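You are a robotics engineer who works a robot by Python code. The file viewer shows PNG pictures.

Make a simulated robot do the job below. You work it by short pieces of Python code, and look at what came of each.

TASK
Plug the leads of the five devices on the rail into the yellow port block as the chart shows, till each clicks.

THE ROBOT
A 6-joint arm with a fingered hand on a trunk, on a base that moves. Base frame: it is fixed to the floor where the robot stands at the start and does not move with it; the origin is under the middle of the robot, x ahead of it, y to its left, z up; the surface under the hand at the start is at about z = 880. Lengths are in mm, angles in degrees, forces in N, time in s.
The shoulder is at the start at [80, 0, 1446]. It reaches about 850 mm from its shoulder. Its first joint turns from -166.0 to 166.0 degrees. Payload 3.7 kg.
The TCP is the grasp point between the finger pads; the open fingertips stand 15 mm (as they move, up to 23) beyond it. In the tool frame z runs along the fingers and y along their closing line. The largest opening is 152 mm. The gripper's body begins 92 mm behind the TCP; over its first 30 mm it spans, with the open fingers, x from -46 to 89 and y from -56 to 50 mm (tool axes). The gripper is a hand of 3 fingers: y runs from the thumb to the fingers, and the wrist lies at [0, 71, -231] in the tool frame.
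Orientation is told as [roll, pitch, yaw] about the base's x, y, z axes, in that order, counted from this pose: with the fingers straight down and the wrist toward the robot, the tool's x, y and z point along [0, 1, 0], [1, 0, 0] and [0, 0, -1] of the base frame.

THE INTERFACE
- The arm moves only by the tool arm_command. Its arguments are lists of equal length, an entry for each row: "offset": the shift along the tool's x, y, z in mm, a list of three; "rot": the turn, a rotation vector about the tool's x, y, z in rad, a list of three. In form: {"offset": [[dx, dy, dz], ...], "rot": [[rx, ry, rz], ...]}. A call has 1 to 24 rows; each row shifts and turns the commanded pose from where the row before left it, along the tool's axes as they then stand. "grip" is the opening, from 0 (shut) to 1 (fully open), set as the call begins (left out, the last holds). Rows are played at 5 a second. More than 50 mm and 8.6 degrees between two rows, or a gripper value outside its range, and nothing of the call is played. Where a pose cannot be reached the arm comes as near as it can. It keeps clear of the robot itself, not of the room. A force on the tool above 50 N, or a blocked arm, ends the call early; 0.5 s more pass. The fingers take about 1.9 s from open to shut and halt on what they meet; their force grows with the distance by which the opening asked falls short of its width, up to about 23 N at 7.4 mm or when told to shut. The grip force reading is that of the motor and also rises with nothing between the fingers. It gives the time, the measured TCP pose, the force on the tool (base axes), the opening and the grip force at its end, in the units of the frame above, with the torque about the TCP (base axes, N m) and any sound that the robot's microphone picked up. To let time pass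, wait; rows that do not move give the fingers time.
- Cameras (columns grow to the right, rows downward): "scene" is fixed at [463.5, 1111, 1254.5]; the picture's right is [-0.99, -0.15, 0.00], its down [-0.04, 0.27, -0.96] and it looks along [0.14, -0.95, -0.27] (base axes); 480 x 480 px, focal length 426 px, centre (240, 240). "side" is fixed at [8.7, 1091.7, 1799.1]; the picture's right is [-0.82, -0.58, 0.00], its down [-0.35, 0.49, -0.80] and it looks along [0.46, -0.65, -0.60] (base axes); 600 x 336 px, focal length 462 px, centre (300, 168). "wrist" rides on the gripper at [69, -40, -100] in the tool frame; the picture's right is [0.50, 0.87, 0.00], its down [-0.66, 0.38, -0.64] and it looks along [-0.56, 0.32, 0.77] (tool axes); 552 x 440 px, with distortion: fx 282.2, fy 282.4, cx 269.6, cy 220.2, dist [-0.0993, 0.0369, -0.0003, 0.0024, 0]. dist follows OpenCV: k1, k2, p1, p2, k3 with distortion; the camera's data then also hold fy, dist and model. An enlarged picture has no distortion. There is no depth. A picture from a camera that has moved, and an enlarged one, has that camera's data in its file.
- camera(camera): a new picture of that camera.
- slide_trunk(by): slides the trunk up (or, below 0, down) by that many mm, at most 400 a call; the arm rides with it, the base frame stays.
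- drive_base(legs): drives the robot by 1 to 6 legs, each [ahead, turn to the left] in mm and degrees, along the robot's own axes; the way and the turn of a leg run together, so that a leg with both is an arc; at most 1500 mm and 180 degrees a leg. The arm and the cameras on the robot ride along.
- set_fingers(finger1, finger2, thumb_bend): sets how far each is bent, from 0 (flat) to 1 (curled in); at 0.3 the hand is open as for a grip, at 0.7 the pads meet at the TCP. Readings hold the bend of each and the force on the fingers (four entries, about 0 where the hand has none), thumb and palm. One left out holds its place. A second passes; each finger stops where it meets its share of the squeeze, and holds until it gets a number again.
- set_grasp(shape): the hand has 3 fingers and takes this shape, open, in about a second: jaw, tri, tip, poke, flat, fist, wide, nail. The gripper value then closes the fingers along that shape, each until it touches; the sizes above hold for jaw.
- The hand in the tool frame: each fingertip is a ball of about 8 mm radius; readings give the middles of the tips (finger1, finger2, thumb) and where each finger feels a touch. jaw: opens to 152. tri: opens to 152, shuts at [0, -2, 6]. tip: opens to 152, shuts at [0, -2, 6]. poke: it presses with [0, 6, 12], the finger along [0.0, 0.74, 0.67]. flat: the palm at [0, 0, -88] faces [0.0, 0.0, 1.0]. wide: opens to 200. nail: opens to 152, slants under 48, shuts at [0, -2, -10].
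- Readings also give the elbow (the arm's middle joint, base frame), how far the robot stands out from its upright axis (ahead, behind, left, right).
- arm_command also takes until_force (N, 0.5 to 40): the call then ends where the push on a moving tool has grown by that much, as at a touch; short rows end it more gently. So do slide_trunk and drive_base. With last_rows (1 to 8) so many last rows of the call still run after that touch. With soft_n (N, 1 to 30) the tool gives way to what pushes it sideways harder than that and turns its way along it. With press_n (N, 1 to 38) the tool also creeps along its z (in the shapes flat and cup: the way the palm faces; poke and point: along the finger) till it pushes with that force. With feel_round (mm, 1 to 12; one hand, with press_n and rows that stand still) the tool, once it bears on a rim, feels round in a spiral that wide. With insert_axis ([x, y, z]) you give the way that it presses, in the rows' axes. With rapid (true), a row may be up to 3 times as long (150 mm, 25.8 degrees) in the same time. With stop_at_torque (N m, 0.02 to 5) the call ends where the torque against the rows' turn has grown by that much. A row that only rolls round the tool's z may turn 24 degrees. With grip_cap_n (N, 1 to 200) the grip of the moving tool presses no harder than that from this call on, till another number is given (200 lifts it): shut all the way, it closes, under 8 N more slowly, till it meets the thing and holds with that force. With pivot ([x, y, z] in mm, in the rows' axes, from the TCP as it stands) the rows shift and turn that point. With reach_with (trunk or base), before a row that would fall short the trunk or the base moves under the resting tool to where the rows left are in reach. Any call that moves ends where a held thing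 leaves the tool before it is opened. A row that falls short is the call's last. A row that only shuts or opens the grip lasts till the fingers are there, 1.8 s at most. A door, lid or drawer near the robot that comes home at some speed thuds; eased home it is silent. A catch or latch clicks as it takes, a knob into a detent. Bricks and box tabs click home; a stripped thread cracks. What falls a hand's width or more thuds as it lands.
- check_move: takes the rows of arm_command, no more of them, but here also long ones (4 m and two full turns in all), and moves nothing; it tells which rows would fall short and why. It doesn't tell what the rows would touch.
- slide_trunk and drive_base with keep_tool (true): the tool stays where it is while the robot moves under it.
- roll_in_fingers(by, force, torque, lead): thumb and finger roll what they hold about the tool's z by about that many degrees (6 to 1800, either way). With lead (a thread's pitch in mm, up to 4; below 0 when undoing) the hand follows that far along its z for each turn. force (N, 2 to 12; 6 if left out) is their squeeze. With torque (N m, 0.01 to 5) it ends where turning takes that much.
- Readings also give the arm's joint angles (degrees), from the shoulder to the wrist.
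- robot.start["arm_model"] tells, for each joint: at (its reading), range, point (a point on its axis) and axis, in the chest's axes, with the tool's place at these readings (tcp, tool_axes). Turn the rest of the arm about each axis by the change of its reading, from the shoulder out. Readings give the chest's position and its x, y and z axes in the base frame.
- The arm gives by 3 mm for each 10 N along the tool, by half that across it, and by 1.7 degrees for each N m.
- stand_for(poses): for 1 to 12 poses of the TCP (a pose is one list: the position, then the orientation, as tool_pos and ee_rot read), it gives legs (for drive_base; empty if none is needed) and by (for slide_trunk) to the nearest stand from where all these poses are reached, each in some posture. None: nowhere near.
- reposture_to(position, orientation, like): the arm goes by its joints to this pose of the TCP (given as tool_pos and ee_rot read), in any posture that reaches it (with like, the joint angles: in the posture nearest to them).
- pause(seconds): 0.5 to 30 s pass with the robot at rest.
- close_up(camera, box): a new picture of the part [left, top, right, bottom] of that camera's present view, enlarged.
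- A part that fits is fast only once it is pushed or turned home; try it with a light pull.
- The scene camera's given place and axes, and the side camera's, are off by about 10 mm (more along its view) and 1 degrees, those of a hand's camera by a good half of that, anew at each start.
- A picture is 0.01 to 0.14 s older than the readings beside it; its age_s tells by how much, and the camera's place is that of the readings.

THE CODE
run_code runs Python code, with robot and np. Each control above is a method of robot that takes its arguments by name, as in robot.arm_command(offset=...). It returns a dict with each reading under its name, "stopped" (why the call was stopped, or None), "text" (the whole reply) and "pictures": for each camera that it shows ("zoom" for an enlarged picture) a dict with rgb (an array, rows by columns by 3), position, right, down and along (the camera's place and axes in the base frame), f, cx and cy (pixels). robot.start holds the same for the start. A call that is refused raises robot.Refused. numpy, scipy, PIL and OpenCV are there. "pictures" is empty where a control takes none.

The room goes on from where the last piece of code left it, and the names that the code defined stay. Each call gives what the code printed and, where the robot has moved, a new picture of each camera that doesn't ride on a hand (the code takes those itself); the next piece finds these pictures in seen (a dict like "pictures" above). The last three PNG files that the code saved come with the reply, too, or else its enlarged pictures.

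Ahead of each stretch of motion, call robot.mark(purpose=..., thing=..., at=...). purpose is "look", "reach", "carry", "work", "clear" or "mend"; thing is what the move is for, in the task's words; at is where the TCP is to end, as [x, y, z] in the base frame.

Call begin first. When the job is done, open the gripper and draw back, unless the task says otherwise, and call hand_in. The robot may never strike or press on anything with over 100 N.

Request:
begin()

```text
The code runs in /workdir/runs/start0.
time_s: 0.0
tool_pos: [535.5, -53.9, 922.0]
ee_rot: [0.1, 0.0, -0.1]
wrist_force: [-0.4, 0.5, -0.2]
torque: [-0.02, 0.0, 0.0]
opening: 151.6
finger_force: 0.1
shape: jaw
bend: [0.3, 0.3, 0.3]
finger forces: [0.1, 0.0, 0.0, 0.0, 0.0, 0.0]
fingertips: [[73.2, 41.9, 5.7], [-72.7, 42.4, 6.3], [0.2, -83.9, 5.2]]
joint angles: [5.8, 50.0, 0.0, 25.3, -4.1, -115.2, -6.2]
elbow: [361.2, -29.1, 1253.4]
trunk travel left (down, up): [-806.0, 34.0]
robot x, y, heading: [-1.4, -3.5, -0.2]
stands out: [659.0, 268.0, 304.0, 304.0]
chest position: [-0.4, -0.8, 1445.8]
chest axes: [[1.0, 0.0, 0.0], [0.0, 1.0, 0.0], [0.0, 0.0, 1.0]]
at 0 s; pictures: scene, side
```

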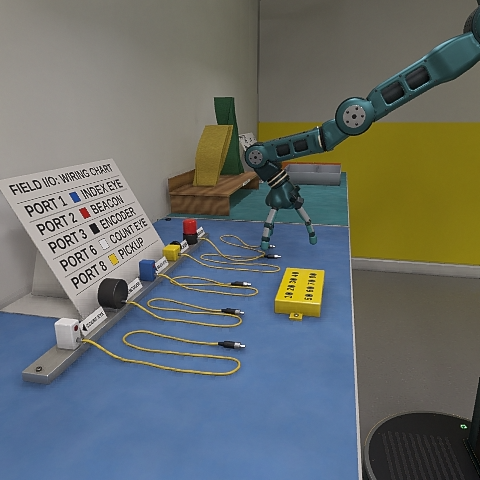

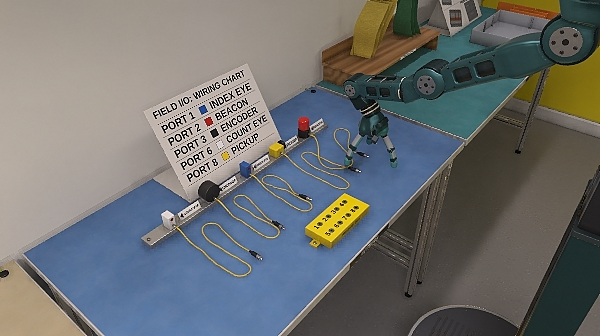

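```python
from PIL import Image
import cv2, json
print({k:(v if k!='pictures' else None) for k,v in robot.start.items() if k!='text'})
def sv(p,name,scale=1):
    im=Image.fromarray(np.asarray(p['rgb']).astype(np.uint8))
    if scale!=1: im=im.resize((int(im.width*scale),int(im.height*scale)),Image.LANCZOS)
    im.save(name)
def meta(p): return {k:v for k,v in p.items() if k!='rgb'}
for c,p in robot.start['pictures'].items(): print(c,meta(p))
r=robot.close_up(camera='scene',box=[0,150,170,320]); sv(r['pictures']['zoom'],'a.png'); print(meta(r['pictures']['zoom']), r['pictures']['zoom']['rgb'].shape)
r=robot.close_up(camera='side',box=[130,100,400,290]); sv(r['pictures']['zoom'],'b.png')
r=robot.camera(camera='wrist'); sv(r['pictures']['wrist'],'c.png',2); print(meta(r['pictures']['wrist']))
```

```text
{'stopped': None, 'time_s': 0.0, 'tool_pos': [535.5, -53.9, 922.0], 'ee_rot': [0.1, 0.0, -0.1], 'wrist_force': [-0.4, 0.5, -0.2], 'torque': [-0.02, 0.0, 0.0], 'opening': 151.6, 'finger_force': 0.1, 'shape': 'jaw', 'bend': [0.3, 0.3, 0.3], 'finger forces': [0.1, 0.0, 0.0, 0.0, 0.0, 0.0], 'fingertips': [[73.2, 41.9, 5.7], [-72.7, 42.4, 6.3], [0.2, -83.9, 5.2]], 'joint angles': [5.8, 50.0, 0.0, 25.3, -4.1, -115.2, -6.2], 'elbow': [361.2, -29.1, 1253.4], 'trunk travel left (down, up)': [-806.0, 34.0], 'robot x, y, heading': [-1.4, -3.5, -0.2], 'stands out': [659.0, 268.0, 304.0, 304.0], 'chest position': [-0.4, -0.8, 1445.8], 'chest axes': [[1.0, 0.0, 0.0], [0.0, 1.0, 0.0], [0.0, 0.0, 1.0]], 'pictures': None, 'arm_model': {'at': [5.83, 50.02, 0.0, 25.35, -4.14, -115.17, -6.24], 'range': [[-164.0, 164.0], [-66.0, 124.0], [0.0, 0.0], [2.0, 147.0], [-164.0, 164.0], [-115.0, 55.0], [-172.0, 172.0]], 'point': [[79.9, 0.0, 98.3], [79.9, 0.0, 0.1], [158.0, -7.9, -65.7], [362.5, -28.8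, -192.3], [434.3, -36.2, -247.4], [605.6, -53.7, -292.4], [560.6, -53.7, -346.0]], 'axis': [[0.0, 0.0, -1.0], [-0.1016, -0.9948, 0.0], [0.0, 0.0, 0.0], [-0.1016, -0.9948, 0.0], [0.9626, -0.0983, -0.2526], [-0.0832, -0.9941, 0.0698], [-0.6428, 0.0, -0.766]], 'slides': [False, False, False, False, False, False, False], 'tcp': [534.9, -53.7, -522.9], 'tool_axes': [[0.0, 1.0, 0.0], [1.0, 0.0, 0.0], [0.0, 0.0, -1.0]]}}
scene {'position': array([ 463.5, 1111. , 1254.5]), 'right': array([-0.9889, -0.1488,  0.    ]), 'down': array([-0.0402,  0.2675, -0.9627]), 'along': array([ 0.1432, -0.952 , -0.2705]), 'f': 426.4, 'cx': 240.0, 'cy': 240.0, 'age_s': 0.08}
wrist {'position': array([ 496.4,   15.9, 1024. ]), 'right': array([ 0.8662,  0.4997, -0.    ]), 'down': array([ 0.3827, -0.6632,  0.6431]), 'along': array([ 0.3214, -0.5571, -0.7658]), 'f': 282.2, 'cx': 269.6, 'cy': 220.2, 'fy': 282.4, 'dist': array([-0.0993,  0.0369, -0.0003,  0.0024,  0.    ]), 'model': 'radial', 'age_s': 0.019}
side {'position': array([   8.7, 1091.7, 1799.1]), 'right': array([-0.8152, -0.5791,  0.    ]), 'down': array([-0.3492,  0.4916, -0.7977]), 'along': array([ 0.462 , -0.6503, -0.603 ]), 'f': 461.6, 'cx': 300.0, 'cy': 168.0, 'age_s': 0.101}
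{'position': array([ 463.5, 1111. , 1254.5]), 'right': array([-0.9889, -0.1488,  0.    ]), 'down': array([-0.0402,  0.2675, -0.9627]), 'along': array([ 0.1432, -0.952 , -0.2705]), 'f': 1204.0, 'cx': 677.6, 'cy': 254.1, 'age_s': 0.08} (480, 480, 3)
{'position': array([ 496.4,   15.9, 1024. ]), 'right': array([ 0.8662,  0.4997, -0.    ]), 'down': array([ 0.3827, -0.6632,  0.6431]), 'along': array([ 0.3214, -0.5571, -0.7658]), 'f': 282.2, 'cx': 269.6, 'cy': 220.2, 'fy': 282.4, 'dist': array([-0.0993,  0.0369, -0.0003,  0.0024,  0.    ]), 'model': 'radial', 'age_s': 0.019}
at 0 s; pictures: a.png, b.png, c.png
```

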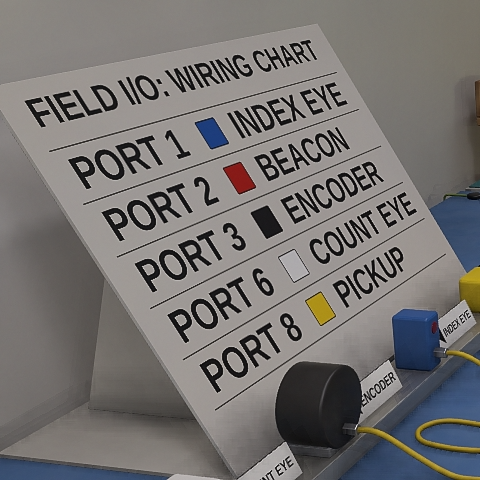

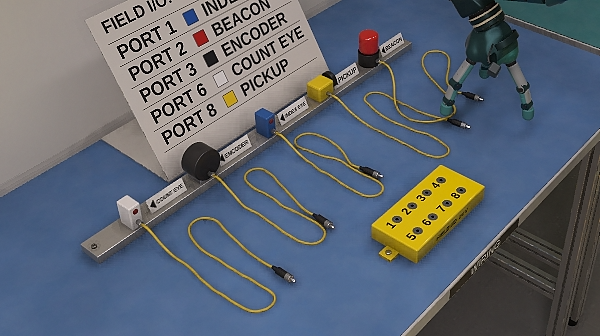

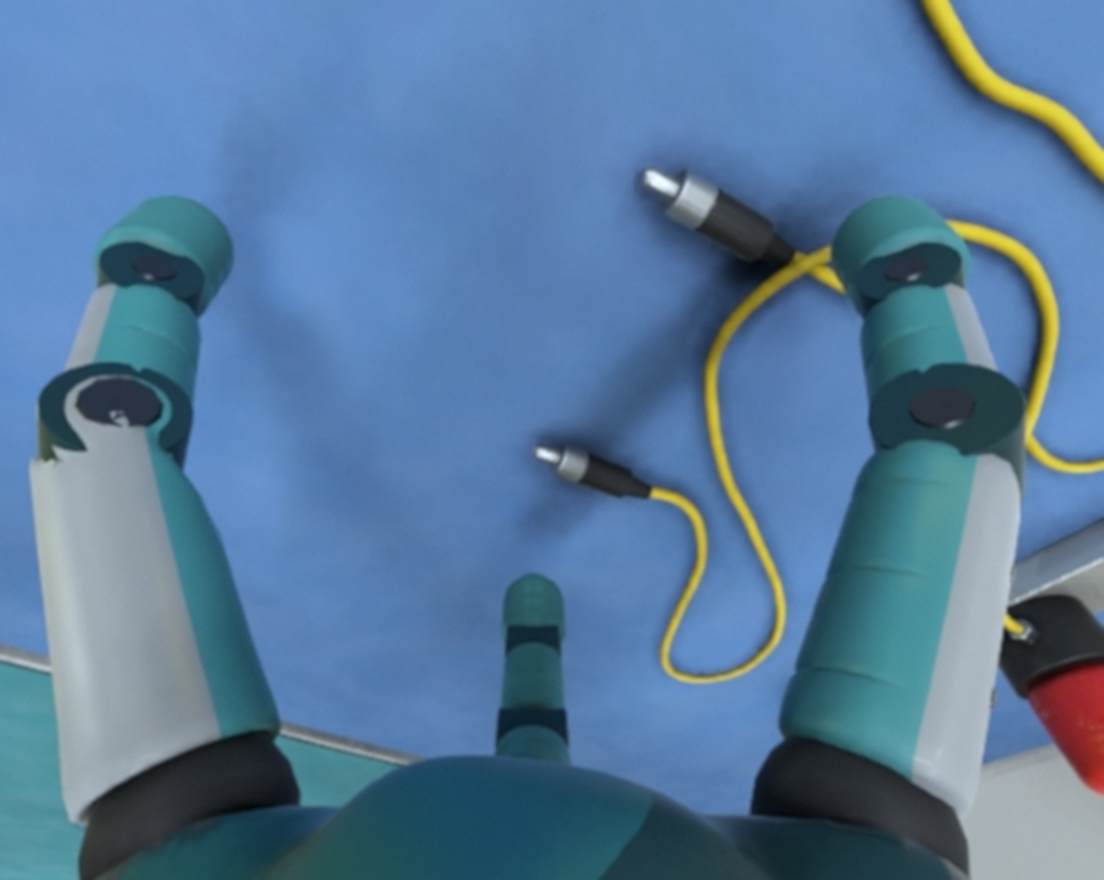

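```python
Z={}
def cu(cam,box,name,scale=1):
    r=robot.close_up(camera=cam,box=box); p=r['pictures']['zoom']; sv(p,name+'.png',scale); Z[name]=p; return p
cu('scene',[260,250,340,330],'blk_scene',2)
cu('side',[290,185,390,255],'blk_side',2)
p=cu('wrist',[300,60,420,156],'plug_w',2)
```

```text
at 0 s; pictures: blk_scene.png, blk_side.png, plug_w.png
```

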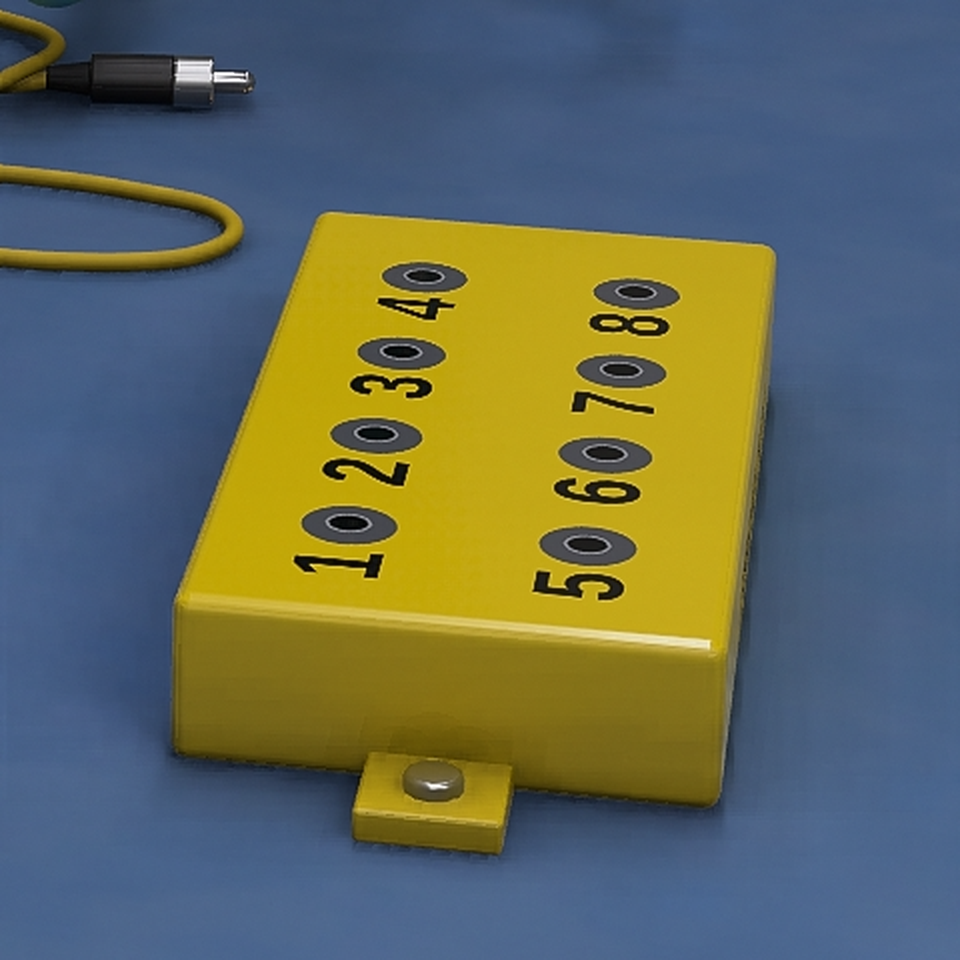

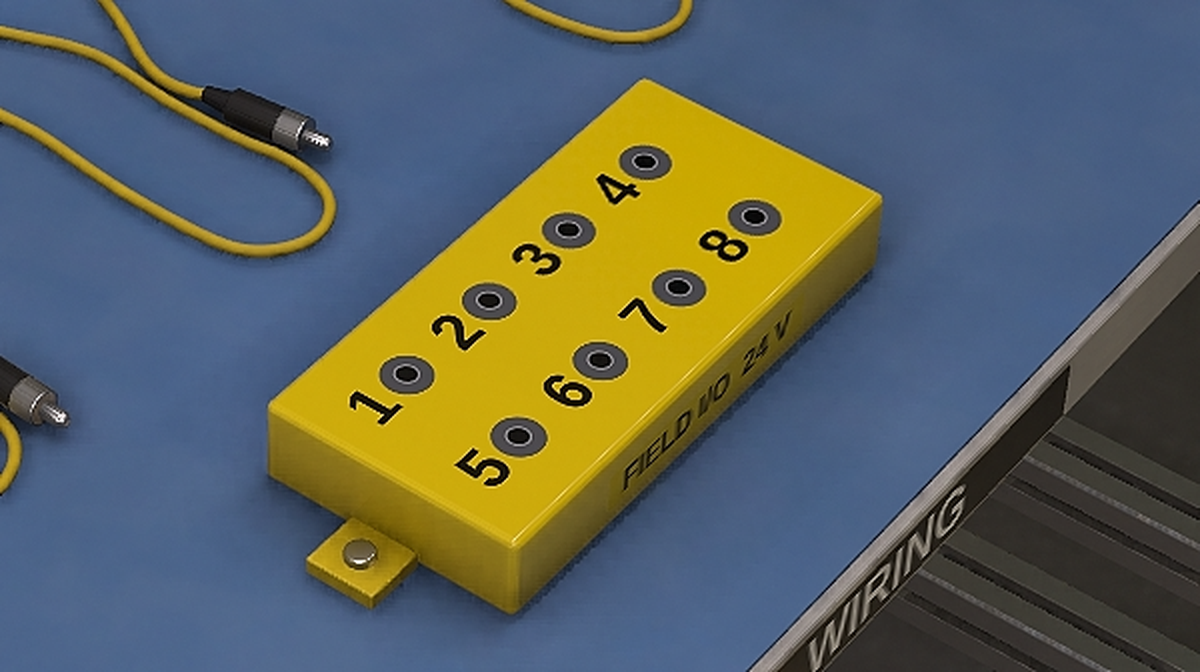

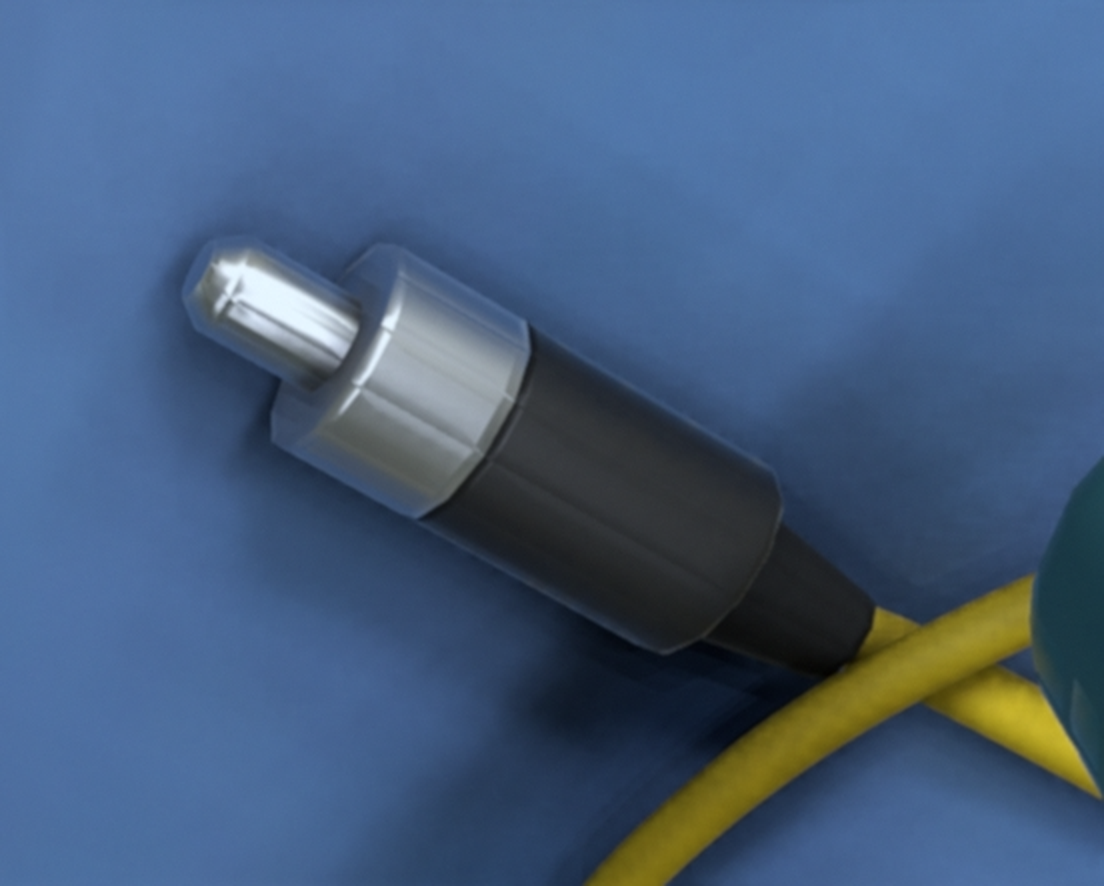

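```python
cu('side',[265,105,385,205],'far_side',2)
cu('side',[170,160,320,285],'near_side',2)
cu('scene',[160,205,300,345],'far_scene',2.5)
```

```text
at 0 s; pictures: far_side.png, near_side.png, far_scene.png
```

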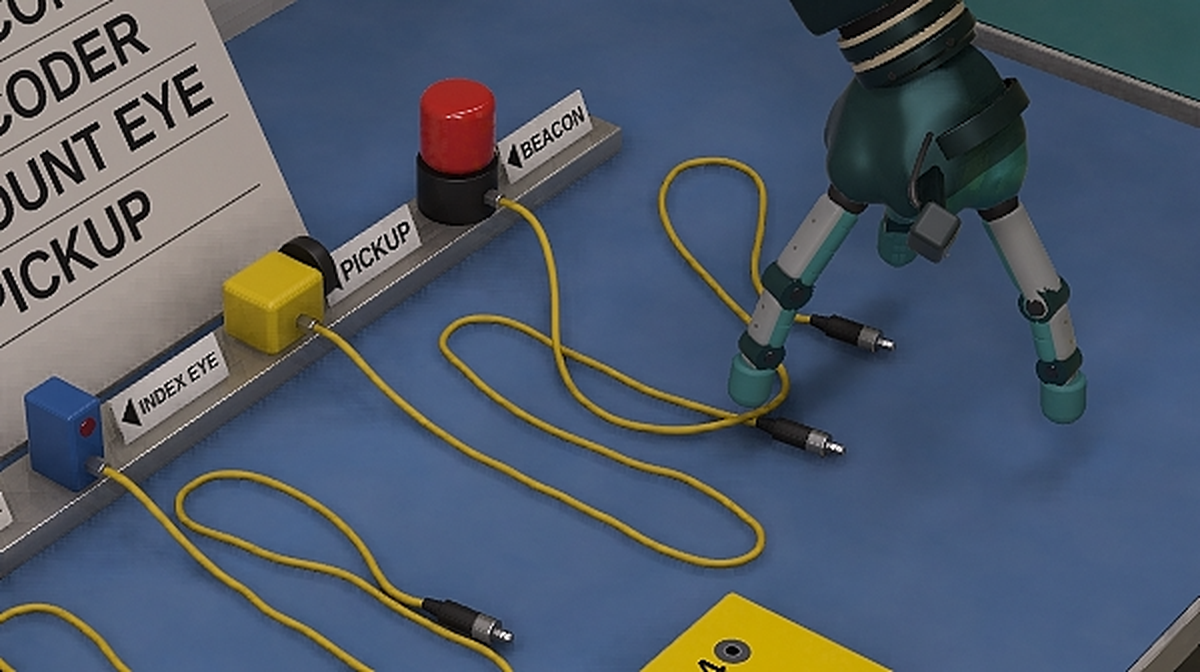

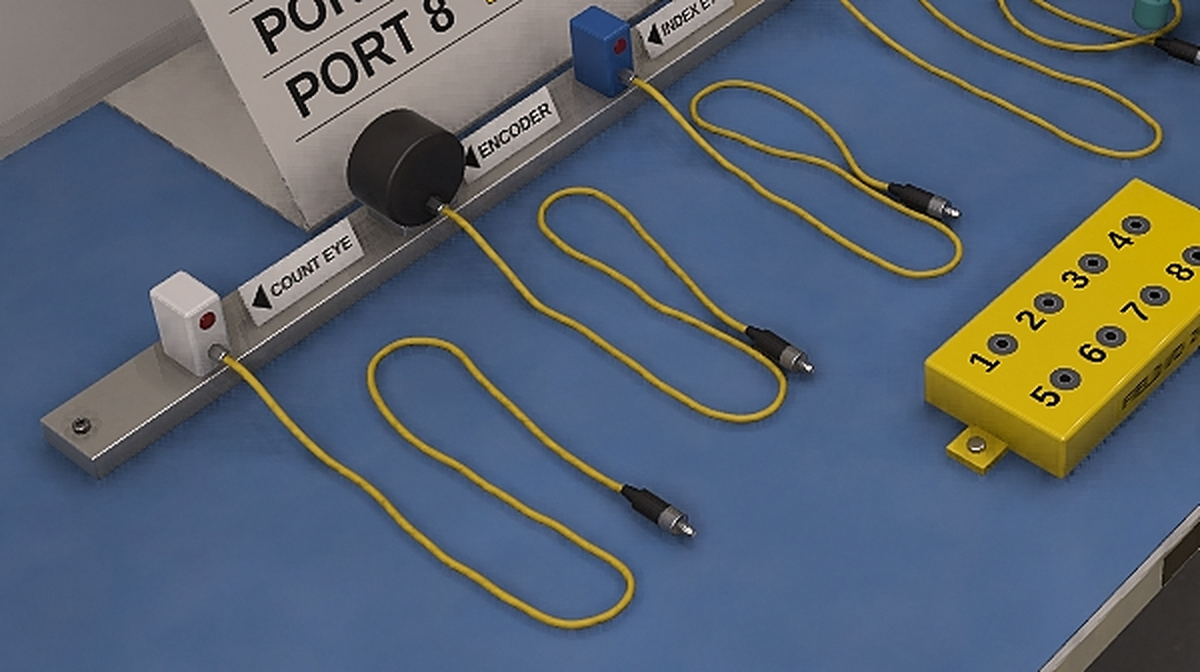

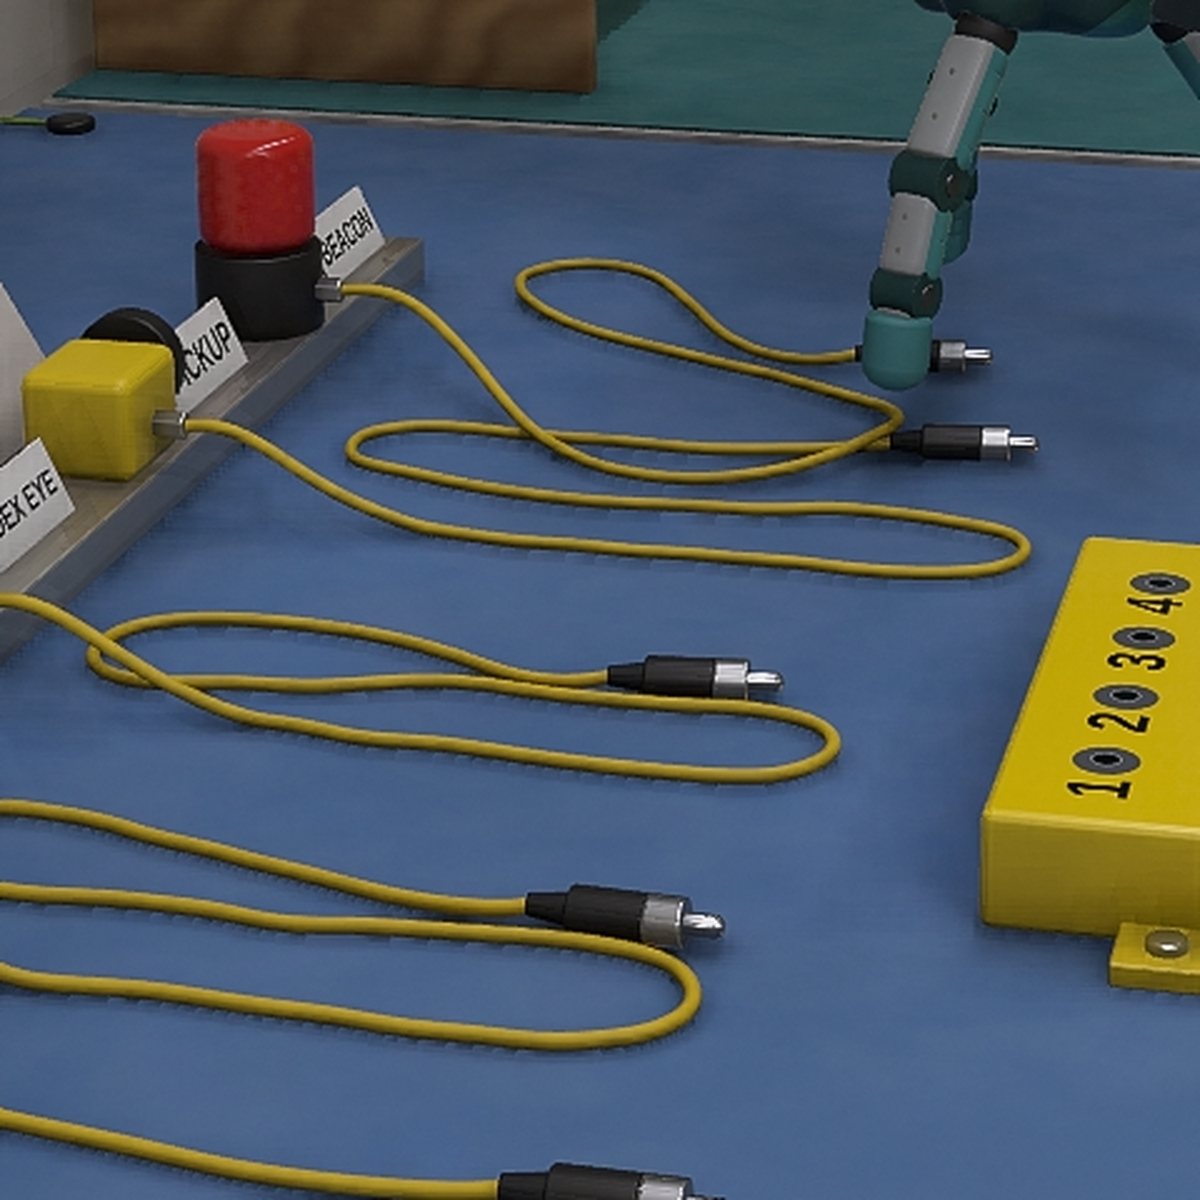

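```python
from scipy.spatial.transform import Rotation as Rot
from scipy.optimize import least_squares
np.set_printoptions(precision=2,suppress=True,linewidth=160)
R0=np.array([[0,1,0],[1,0,0],[0,0,-1.]]).T
def Rof(e): return Rot.from_euler('xyz',e,degrees=True).as_matrix()@R0
def eof(R): return Rot.from_matrix(R@R0.T).as_euler('xyz',degrees=True)
def camR(p): return np.array([p['right'],p['down'],p['along']]).T
def ray(p,u,v,s=1):
    d=np.array([(u/s-p['cx'])/p['f'],(v/s-p['cy'])/p.get('fy',p['f']),1]); d=camR(p)@d
    return np.array(p['position'],float),d/np.linalg.norm(d)
def onz(r,z): o,d=r; return o+d*(z-o[2])/d[2]
def tri(*rs):
    A=np.zeros((3,3));b=np.zeros(3)
    for o,d in rs:
        M=np.eye(3)-np.outer(d,d);A+=M;b+=M@o
    x=np.linalg.solve(A,b); return x,[np.linalg.norm(np.cross(x-o,d)) for o,d in rs]
ps={1:(349,524),2:(376,434),3:(401,352),4:(424,276),5:(587,545),6:(604,454),7:(620,370),8:(636,292)}
pd={1:(407,374),2:(489,300),3:(568,230),4:(645,162),5:(519,436),6:(600,360),7:(679,287),8:(755,217)}
for k in ps: print(k,*tri(ray(Z['blk_scene'],*ps[k],2),ray(Z['blk_side'],*pd[k],2)))
for a,b in [((175,750),(269,474)),((718,804),(513,612)),((177,597),(269,406)),((722,652),(516,546)),((320,213),(644,79)),((773,246),(881,196))]:
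    print('corner',*tri(ray(Z['blk_scene'],*a,2),ray(Z['blk_side'],*b,2)))
for k in Z: print(k,meta(Z[k]))
cu('scene',[250,175,330,255],'hand_scene',2)
cu('side',[330,85,430,185],'hand_side',2)
```

```text
1 [485.42 326.44 927.52] [np.float64(2.0766800710698363), np.float64(2.076680071069735)]
2 [482.39 288.49 928.47] [np.float64(2.1328795370767546), np.float64(2.13287953707683)]
3 [479.25 250.85 929.28] [np.float64(2.087567614226901), np.float64(2.0875676142269888)]
4 [476.13 212.77 929.94] [np.float64(2.0270165836026903), np.float64(2.0270165836026974)]
5 [446.88 328.78 927.25] [np.float64(2.0631471672074495), np.float64(2.063147167207341)]
6 [443.92 290.82 928.06] [np.float64(2.109770106632163), np.float64(2.109770106632549)]
7 [440.83 252.63 928.76] [np.float64(2.0735866852627205), np.float64(2.073586685262432)]
8 [437.55 214.91 929.73] [np.float64(2.050848388376249), np.float64(2.050848388376215)]
corner [510.72 357.94 899.75] [np.float64(1.6157930407519037), np.float64(1.6157930407520322)]
corner [425.78 363.02 899.54] [np.float64(2.3928615395258563), np.float64(2.3928615395258364)]
corner [511.01 357.81 926.16] [np.float64(1.623428476078843), np.float64(1.6234284760789053)]
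corner [426.27 362.77 925.05] [np.float64(2.160691970211507), np.float64(2.160691970211521)]
corner [496.55 179.45 929.38] [np.float64(1.801875936965292), np.float64(1.8018759369651876)]
corner [411.85 185.67 929.75] [np.float64(2.1958823694845617), np.float64(2.1958823694846568)]
blk_scene {'position': array([ 463.5, 1111. , 1254.5]), 'right': array([-0.99, -0.15,  0.  ]), 'down': array([-0.04,  0.27, -0.96]), 'along': array([ 0.14, -0.95, -0.27]), 'f': 2558.5, 'cx': -120.0, 'cy': -60.0, 'age_s': 0.08}
blk_side {'position': array([   8.7, 1091.7, 1799.1]), 'right': array([-0.82, -0.58,  0.  ]), 'down': array([-0.35,  0.49, -0.8 ]), 'along': array([ 0.46, -0.65, -0.6 ]), 'f': 2215.6, 'cx': 108.0, 'cy': -81.6, 'age_s': 0.101}
plug_w {'position': array([ 496.4,   15.9, 1024. ]), 'right': array([ 0.87,  0.5 , -0.  ]), 'down': array([ 0.38, -0.66,  0.64]), 'along': array([ 0.32, -0.56, -0.77]), 'f': 1209.2, 'cx': -126.5, 'cy': 719.2, 'age_s': 0.019}
far_side {'position': array([   8.7, 1091.7, 1799.1]), 'right': array([-0.82, -0.58,  0.  ]), 'down': array([-0.35,  0.49, -0.8 ]), 'along': array([ 0.46, -0.65, -0.6 ]), 'f': 1550.9, 'cx': 216.0, 'cy': 211.7, 'age_s': 0.101}
near_side {'position': array([   8.7, 1091.7, 1799.1]), 'right': array([-0.82, -0.58,  0.  ]), 'down': array([-0.35,  0.49, -0.8 ]), 'along': array([ 0.46, -0.65, -0.6 ]), 'f': 1240.7, 'cx': 447.8, 'cy': 21.5, 'age_s': 0.101}
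far_scene {'position': array([ 463.5, 1111. , 1254.5]), 'right': array([-0.99, -0.15,  0.  ]), 'down': array([-0.04,  0.27, -0.96]), 'along': array([ 0.14, -0.95, -0.27]), 'f': 1462.0, 'cx': 274.3, 'cy': 120.0, 'age_s': 0.08}
at 0 s; pictures: hand_scene.png, hand_side.png
```

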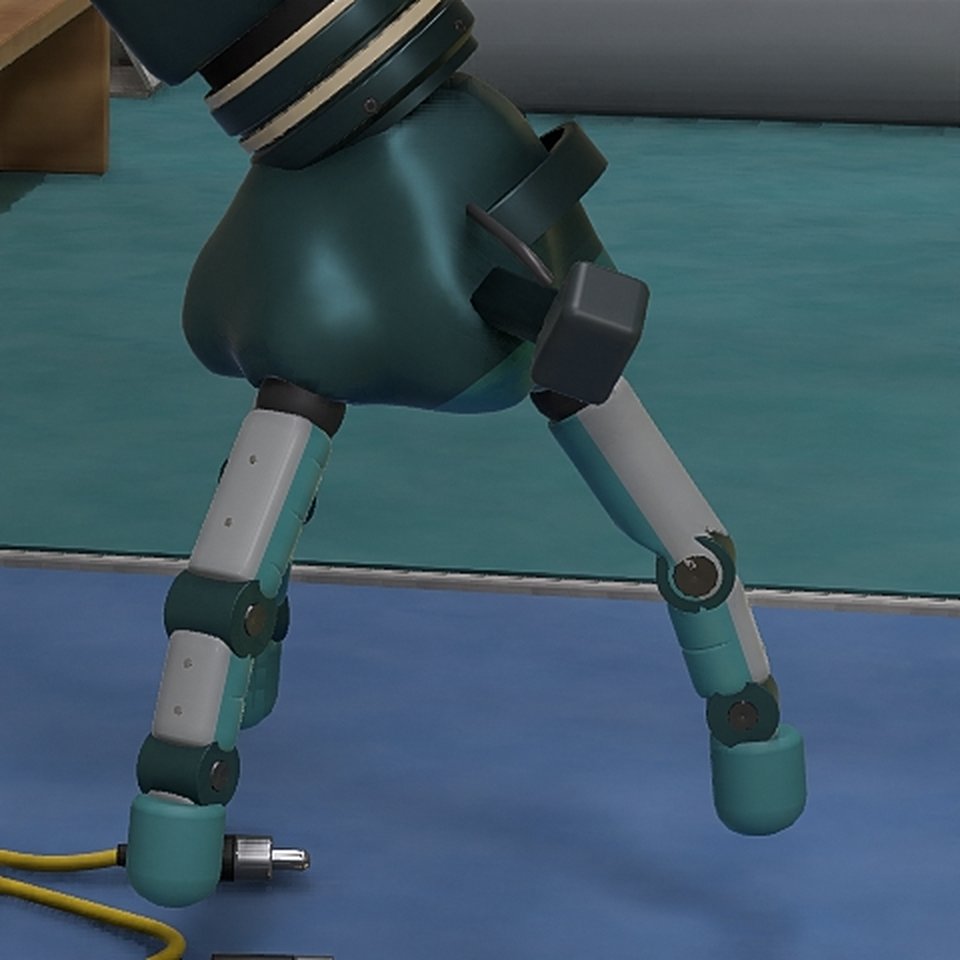

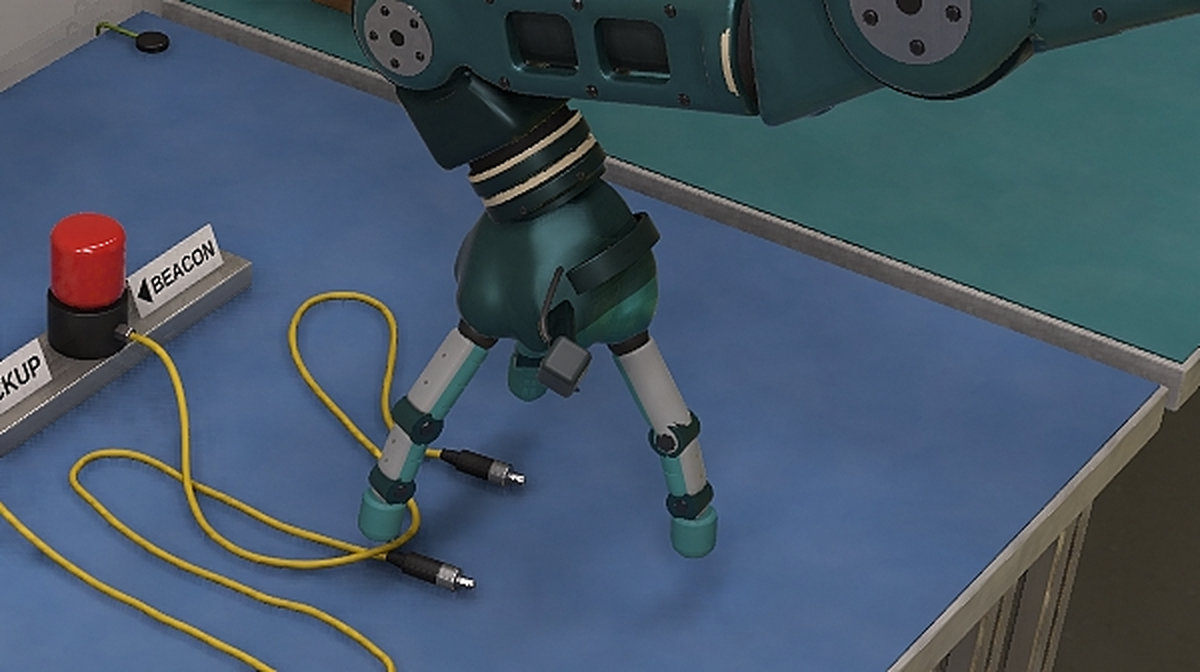

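```python
from PIL import ImageDraw
def grid(p,name,scale=2,step=50,crop=None):
    im=Image.fromarray(np.asarray(p['rgb']).astype(np.uint8)); im=im.resize((int(im.width*scale),int(im.height*scale)),Image.LANCZOS)
    im.save(name)
cu('scene',[190,275,270,355],'pl_scene2',2.5)
cu('side',[230,180,330,280],'pl_side2',2)
cu('wrist',[250,195,342,268],'pl_w2',2)
```

```text
at 0 s; pictures: pl_scene2.png, pl_side2.png, pl_w2.png
```

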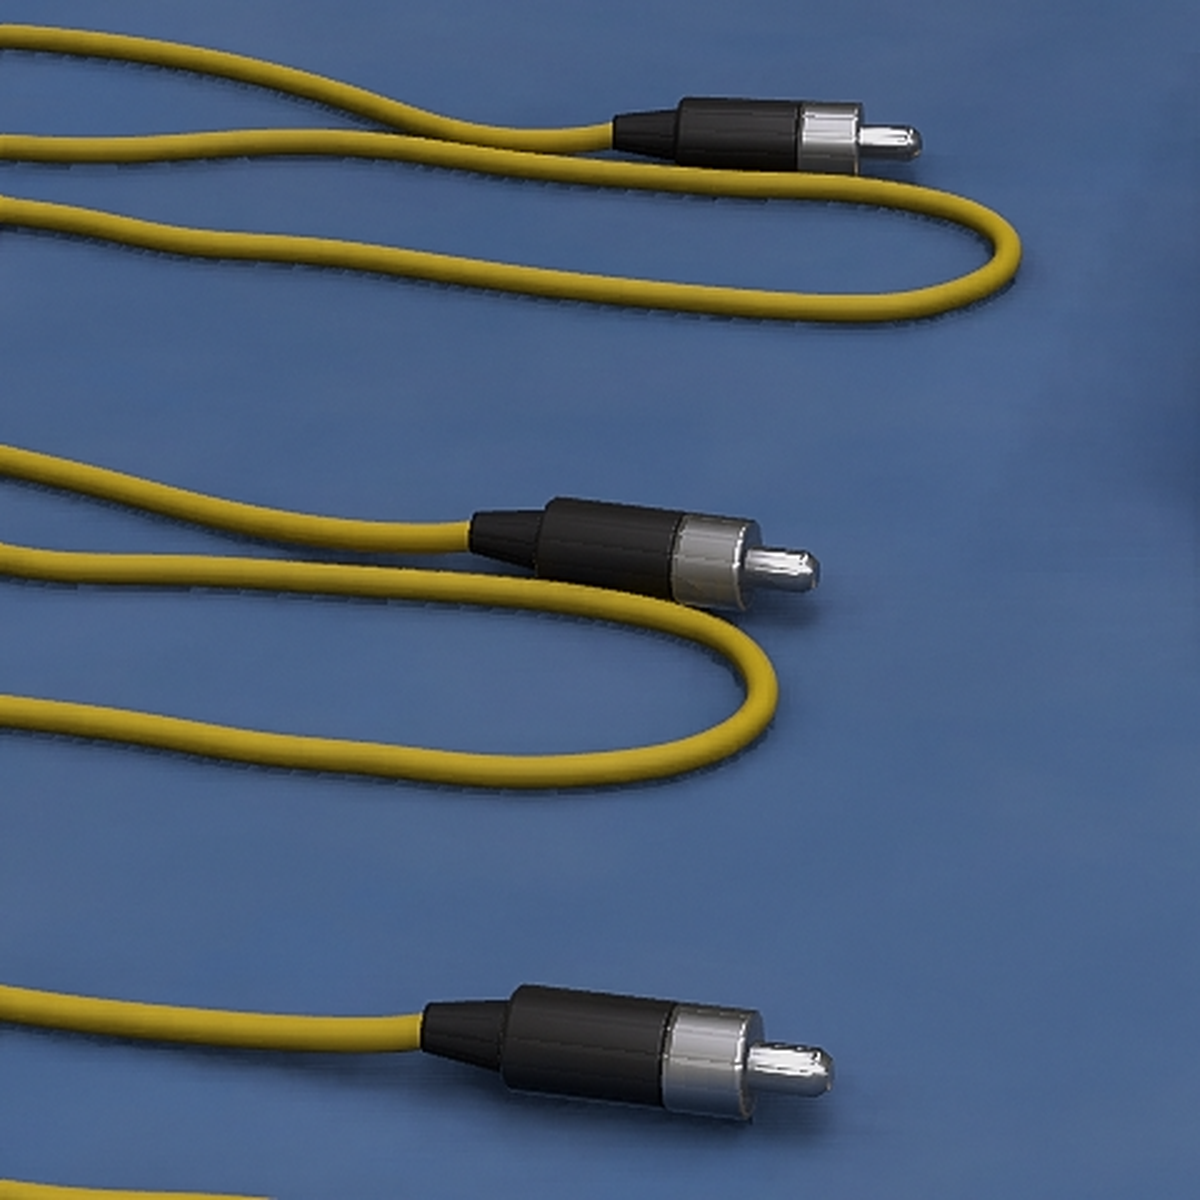

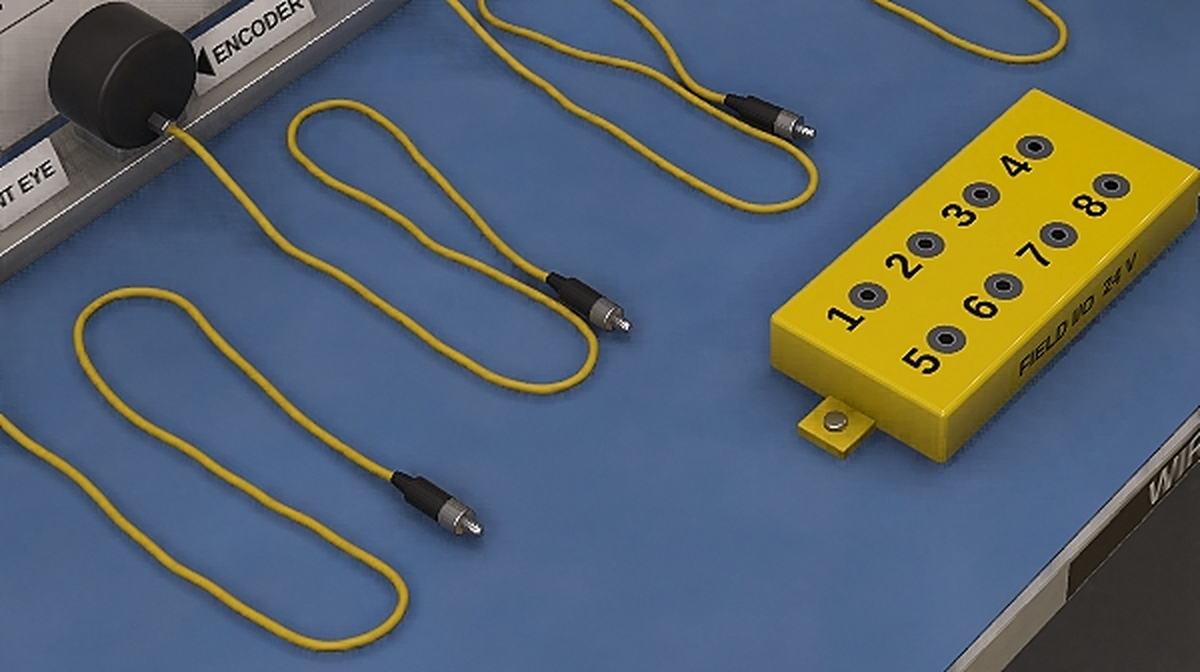

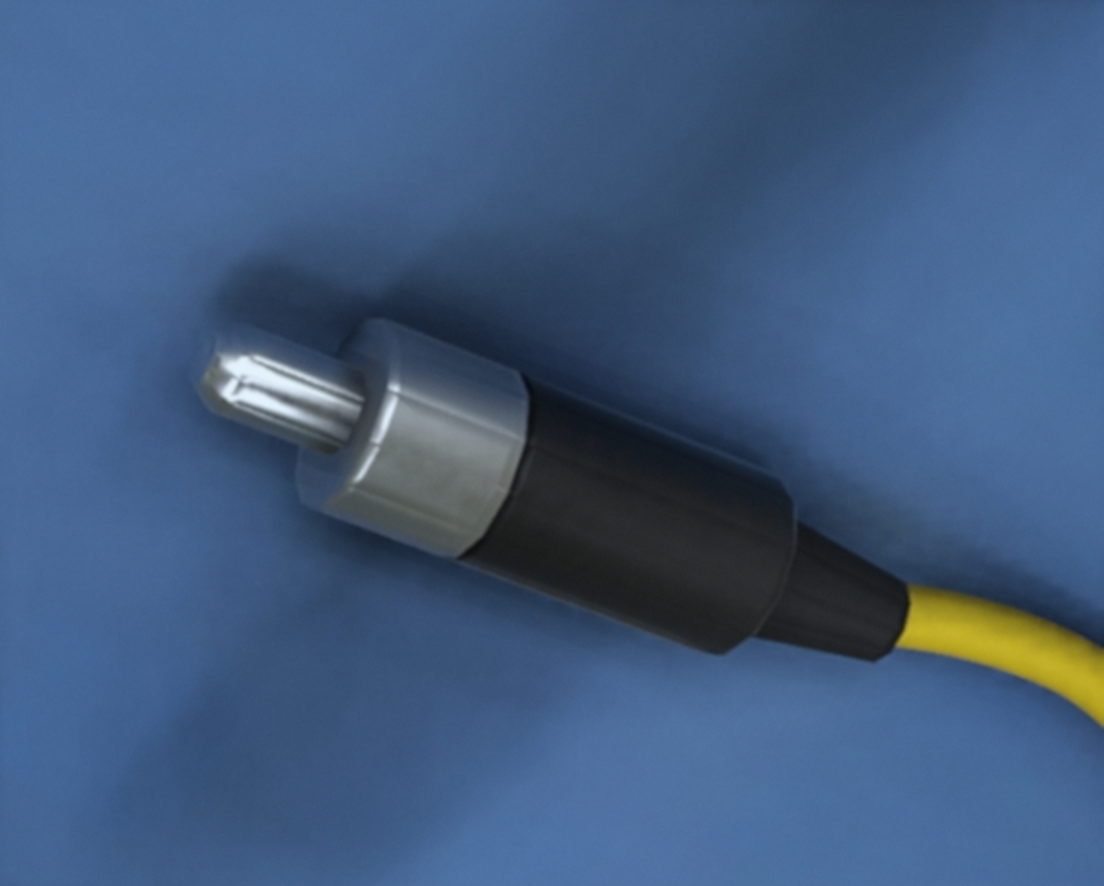

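```python
S0=robot.start
W0=S0['pictures']['wrist']; Z['c']=W0
def undist(p,u,v):
    if 'dist' in p and p['dist'] is not None:
        K=np.array([[p['f'],0,p['cx']],[0,p['fy'],p['cy']],[0,0,1]])
        return cv2.undistortPoints(np.array([[[u,v]]],float),K,np.array(p['dist'],float))[0,0]
    return np.array([(u-p['cx'])/p['f'],(v-p['cy'])/p.get('fy',p['f'])])
OBS=[] # (cam,pic,xn,sigma_n,point)
def ob(cam,name,s,u,v,pt,sig=2.0):
    p=Z[name]; OBS.append((cam,p,undist(p,u/s,v/s),sig/s/p['f'],pt))
KNOWN={}
def known_tips(r,tag,sig=1.0):
    R=Rof(r['ee_rot']);t=np.array(r['tool_pos'])
    for n,f in zip(['f1','f2','th'],r['fingertips']): KNOWN[tag+n]=(t+R@np.array(f),sig)
known_tips(S0,'s0')
for k in ps: ob('scene','blk_scene',2,*ps[k],'P%d'%k,1.5); ob('side','blk_side',2,*pd[k],'P%d'%k,1.5)
for n,(a,b) in zip(['b1','b2','t1','t2','t3','t4'],[((175,750),(269,474)),((718,804),(513,612)),((177,597),(269,406)),((722,652),(516,546)),((320,213),(644,79)),((773,246),(881,196))]):
    ob('scene','blk_scene',2,*a,n,5); ob('side','blk_side',2,*b,n,4)
ob('scene','hand_scene',2,760,797,'s0th',3);ob('scene','hand_scene',2,174,865,'s0f1',3)
ob('side','hand_side',2,694,536,'s0th',3);ob('side','hand_side',2,381,519,'s0f1',3);ob('side','hand_side',2,528,382,'s0f2',3)
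ob('wrist','c',2,168,243,'s0th',8);ob('wrist','c',2,898,243,'s0f1',8);ob('wrist','c',2,533,600,'s0f2',4)
for n,a,b in [('red',(896,345),(811,319)),('yel',(845,451),(758,423)),('blu',(513,637),(424,603))]:
    ob('side','far_side',2,*a,n+'T',2);ob('side','far_side',2,*b,n+'R',2)
for n,a,b in [('blu',(815,133),(724,100)),('blk',(631,328),(548,277)),('wht',(481,532),(394,476))]:
    ob('side','pl_side2',2,*a,n+'T',2);ob('side','pl_side2',2,*b,n+'R',2)
for n,a,b in [('red',(993,355),(857,353)),('yel',(1039,442),(892,440))]:
    ob('scene','far_scene',2.5,*a,n+'T',2);ob('scene','far_scene',2.5,*b,n+'R',2)
for n,a,b in [('blu',(922,144),(614,134)),('blk',(821,572),(472,535)),('wht',(835,1073),(423,1031))]:
    ob('scene','pl_scene2',2.5,*a,n+'T',2);ob('scene','pl_scene2',2.5,*b,n+'R',3)
ob('wrist','plug_w',2,198,271,'yelT',6);ob('wrist','plug_w',2,850,633,'yelR',6)
ob('wrist','pl_w2',2,205,366,'redT',6);ob('wrist','pl_w2',2,888,617,'redR',6)
CAMS=['scene','side','wrist']
def corr(cam,p,c=None):
    c=CAL[cam] if c is None else c
    Rc=camR(p); U,_,Vt=np.linalg.svd(Rc); Rc=U@Vt
    return np.array(p['position'],float)+Rc@c[:3], Rc@Rot.from_rotvec(np.radians(c[3:6])).as_matrix()
CAL={c:np.zeros(6) for c in CAMS}
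PT={}
def bundle(extra=None,verbose=True):
    names=sorted({o[4] for o in OBS})
    x0=[CAL[c] for c in CAMS]
    for n in names:
        if n not in PT:
            if n in KNOWN: PT[n]=KNOWN[n][0].copy()
            else:
                rs=[]
                for cam,p,xn,s,pt in OBS:
                    if pt==n:
                        o,R=corr(cam,p);d=R@np.r_[xn,1];rs.append((o,d/np.linalg.norm(d)))
                PT[n]=tri(*rs)[0] if len(rs)>1 else onz(rs[0],890)
        x0.append(PT[n])
    x0=np.concatenate(x0)
    def f(x):
        cal={c:x[6*i:6*i+6] for i,c in enumerate(CAMS)}
        P={n:x[18+3*i:21+3*i] for i,n in enumerate(names)}
        r=[];cache={}
        for cam,p,xn,s,pt in OBS:
            if id(p) not in cache: cache[id(p)]=corr(cam,p,cal[cam])
            o,R=cache[id(p)];q=R.T@(P[pt]-o);r+=list((q[:2]/q[2]-xn)/s)
        for c in CAMS:
            k=0.55 if c=='wrist' else 1
            r+=list(cal[c]/(k*np.array([7,7,12,.7,.7,.7])))
        for n,(v,s) in KNOWN.items():
            if n in P: r+=list((P[n]-v)/s)
        pz=[P['P%d'%k][2] for k in range(1,9)]; r+=list((np.array(pz)-np.mean(pz))/0.1)
        pl=[(P[n+'T'][2]+P[n+'R'][2])/2 for n in ['red','yel','blu','blk','wht']]; r+=list((np.array(pl)-np.mean(pl))/0.4)
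        L=[np.linalg.norm(P[n+'T']-P[n+'R']) for n in ['red','yel','blu','blk','wht']]; r+=list((np.array(L)-np.mean(L))/0.4)
        if extra: r+=list(extra(P))
        return np.array(r)
    s=least_squares(f,x0,loss='soft_l1',f_scale=2)
    for i,c in enumerate(CAMS): CAL[c]=s.x[6*i:6*i+6]
    for i,n in enumerate(names): PT[n]=s.x[18+3*i:21+3*i]
    if verbose:
        print('cost',s.cost,len(s.fun)); print(CAL)
        for i,o in enumerate(OBS):
            if np.abs(s.fun[2*i:2*i+2]).max()>2: print('big',o[0],o[4],s.fun[2*i:2*i+2])
    return s
s=bundle()
for n in PT: print(n,PT[n])
for n in ['red','yel','blu','blk','wht']:
    d=PT[n+'T']-PT[n+'R'];print(n,np.linalg.norm(d),np.degrees(np.arctan2(-d[1],-d[0])),d[2])
```

```text
cost 10.675973716947746 169
{'scene': array([-3.33, -4.08, 12.37, -0.73, -0.68, -0.06]), 'side': array([-1.19, -1.93,  9.17,  0.07,  0.2 , -0.15]), 'wrist': array([ 0.29, -0.25, -4.41, -0.26,  0.17, -0.18])}
P1 [498.99 300.88 908.77]
P2 [496.37 261.09 908.77]
P3 [493.65 221.68 908.78]
P4 [490.92 181.97 908.77]
P5 [459.55 303.42 908.77]
P6 [456.94 263.84 908.77]
P7 [454.22 224.05 908.77]
P8 [451.33 184.28 908.77]
b1 [524.72 332.89 880.45]
b2 [437.54 338.6  880.79]
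blkR [628.13 349.21 884.68]
blkT [581.4  352.81 884.64]
bluR [634.6  211.13 884.79]
bluT [588.07 206.66 884.42]
redR [603.05 -87.66 884.05]
redT [556.42 -89.86 885.41]
s0f1 [578.44  19.67 916.4 ]
s0f2 [ 577.8  -126.74  915.67]
s0th [450.49 -53.84 916.62]
t1 [524.91 333.24 907.86]
t2 [438.1  338.69 907.22]
t3 [512.32 146.98 907.43]
t4 [425.27 153.77 908.31]
whtR [608.16 473.24 884.43]
whtT [561.24 475.83 884.93]
yelR [581.56   2.72 884.24]
yelT [534.96  -0.7  884.94]
red 46.70307639382346 2.7065269600801094 1.3640601888653237
yel 46.72426431178724 4.191535596668858 0.7025980306956399
blu 46.747879739404596 5.488140861306316 -0.3744176647395534
blk 46.87656658809545 -4.41137255129196 -0.04413246687988703
wht 46.996983378463604 -3.163962783151405 0.4996504362231917
at 0 s; pictures: none, as the robot has not moved
```

```python
def proj(cam,p,X):
    o,R=corr(cam,p); q=(np.asarray(X,float)-o)@R
    xn=q[...,0]/q[...,2]; yn=q[...,1]/q[...,2]
    if p.get('dist') is not None:
        k1,k2,p1,p2,k3=p['dist']; r2=xn*xn+yn*yn; k=1+k1*r2+k2*r2**2+k3*r2**3
        xn,yn=xn*k+2*p1*xn*yn+p2*(r2+2*xn*xn), yn*k+p1*(r2+2*yn*yn)+2*p2*xn*yn
    return np.stack([xn*p['f']+p['cx'],yn*p.get('fy',p['f'])+p['cy']],-1)
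def cray(cam,p,u,v,s=1):
    o,R=corr(cam,p); d=R@np.r_[undist(p,u/s,v/s),1]; return o,d/np.linalg.norm(d)
def ortho(cam,pics,x0,x1,y0,y1,z,res,name,gs=50):
    # picture: up = +x, left = +y
    xs=np.arange(x1,x0,-1/res); ys=np.arange(y1,y0,-1/res)
    X=np.stack(list(np.meshgrid(xs,ys,indexing='ij'))+[np.full((len(xs),len(ys)),z)],-1)
    out=np.zeros(X.shape[:2]+(3,),np.uint8)
    for p in pics:
        uv=(proj(cam,p,X)-0.5).astype(np.float32); im=np.asarray(p['rgb']).astype(np.uint8)
        w=cv2.remap(im,uv[...,0],uv[...,1],cv2.INTER_CUBIC)
        m=(uv[...,0]>1)&(uv[...,1]>1)&(uv[...,0]<im.shape[1]-2)&(uv[...,1]<im.shape[0]-2); out[m]=w[m]
    im=Image.fromarray(out); d=ImageDraw.Draw(im,'RGBA')
    for x in np.arange(np.ceil(x0/gs)*gs,x1,gs): d.line([(0,(x1-x)*res),(im.width,(x1-x)*res)],fill=(255,255,255,60)); d.text((2,(x1-x)*res),'%d'%x,fill=(255,255,255,255))
    for y in np.arange(np.ceil(y0/gs)*gs,y1,gs): d.line([((y1-y)*res,0),((y1-y)*res,im.height)],fill=(255,255,255,60)); d.text(((y1-y)*res+2,2),'%d'%y,fill=(255,255,255,255))
    im.save(name); return im
def tiles(cam,x0,y0,x1,y1,w,h):
    L=[]
    for x in range(x0,x1,w-4):
        for y in range(y0,y1,h-4):
            W,H=(600,336) if cam=='side' else (480,480)
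            xx=min(x,W-w);yy=min(y,H-h)
            L.append(robot.close_up(camera=cam,box=[xx,yy,xx+w,yy+h])['pictures']['zoom'])
    return L
T0=tiles('side',130,100,430,310,150,84)
ortho('side',[S0['pictures']['side']]+T0,330,900,-200,650,882,1.6,'top.png')
ortho('side',[Z['pl_side2']],540,700,170,420,882,5,'top2.png',10)
p=robot.close_up(camera='side',box=[340,160,600,336])['pictures']['zoom']; sv(p,'under.png',2)
```

```text
at 0 s; pictures: top.png, top2.png, under.png
```

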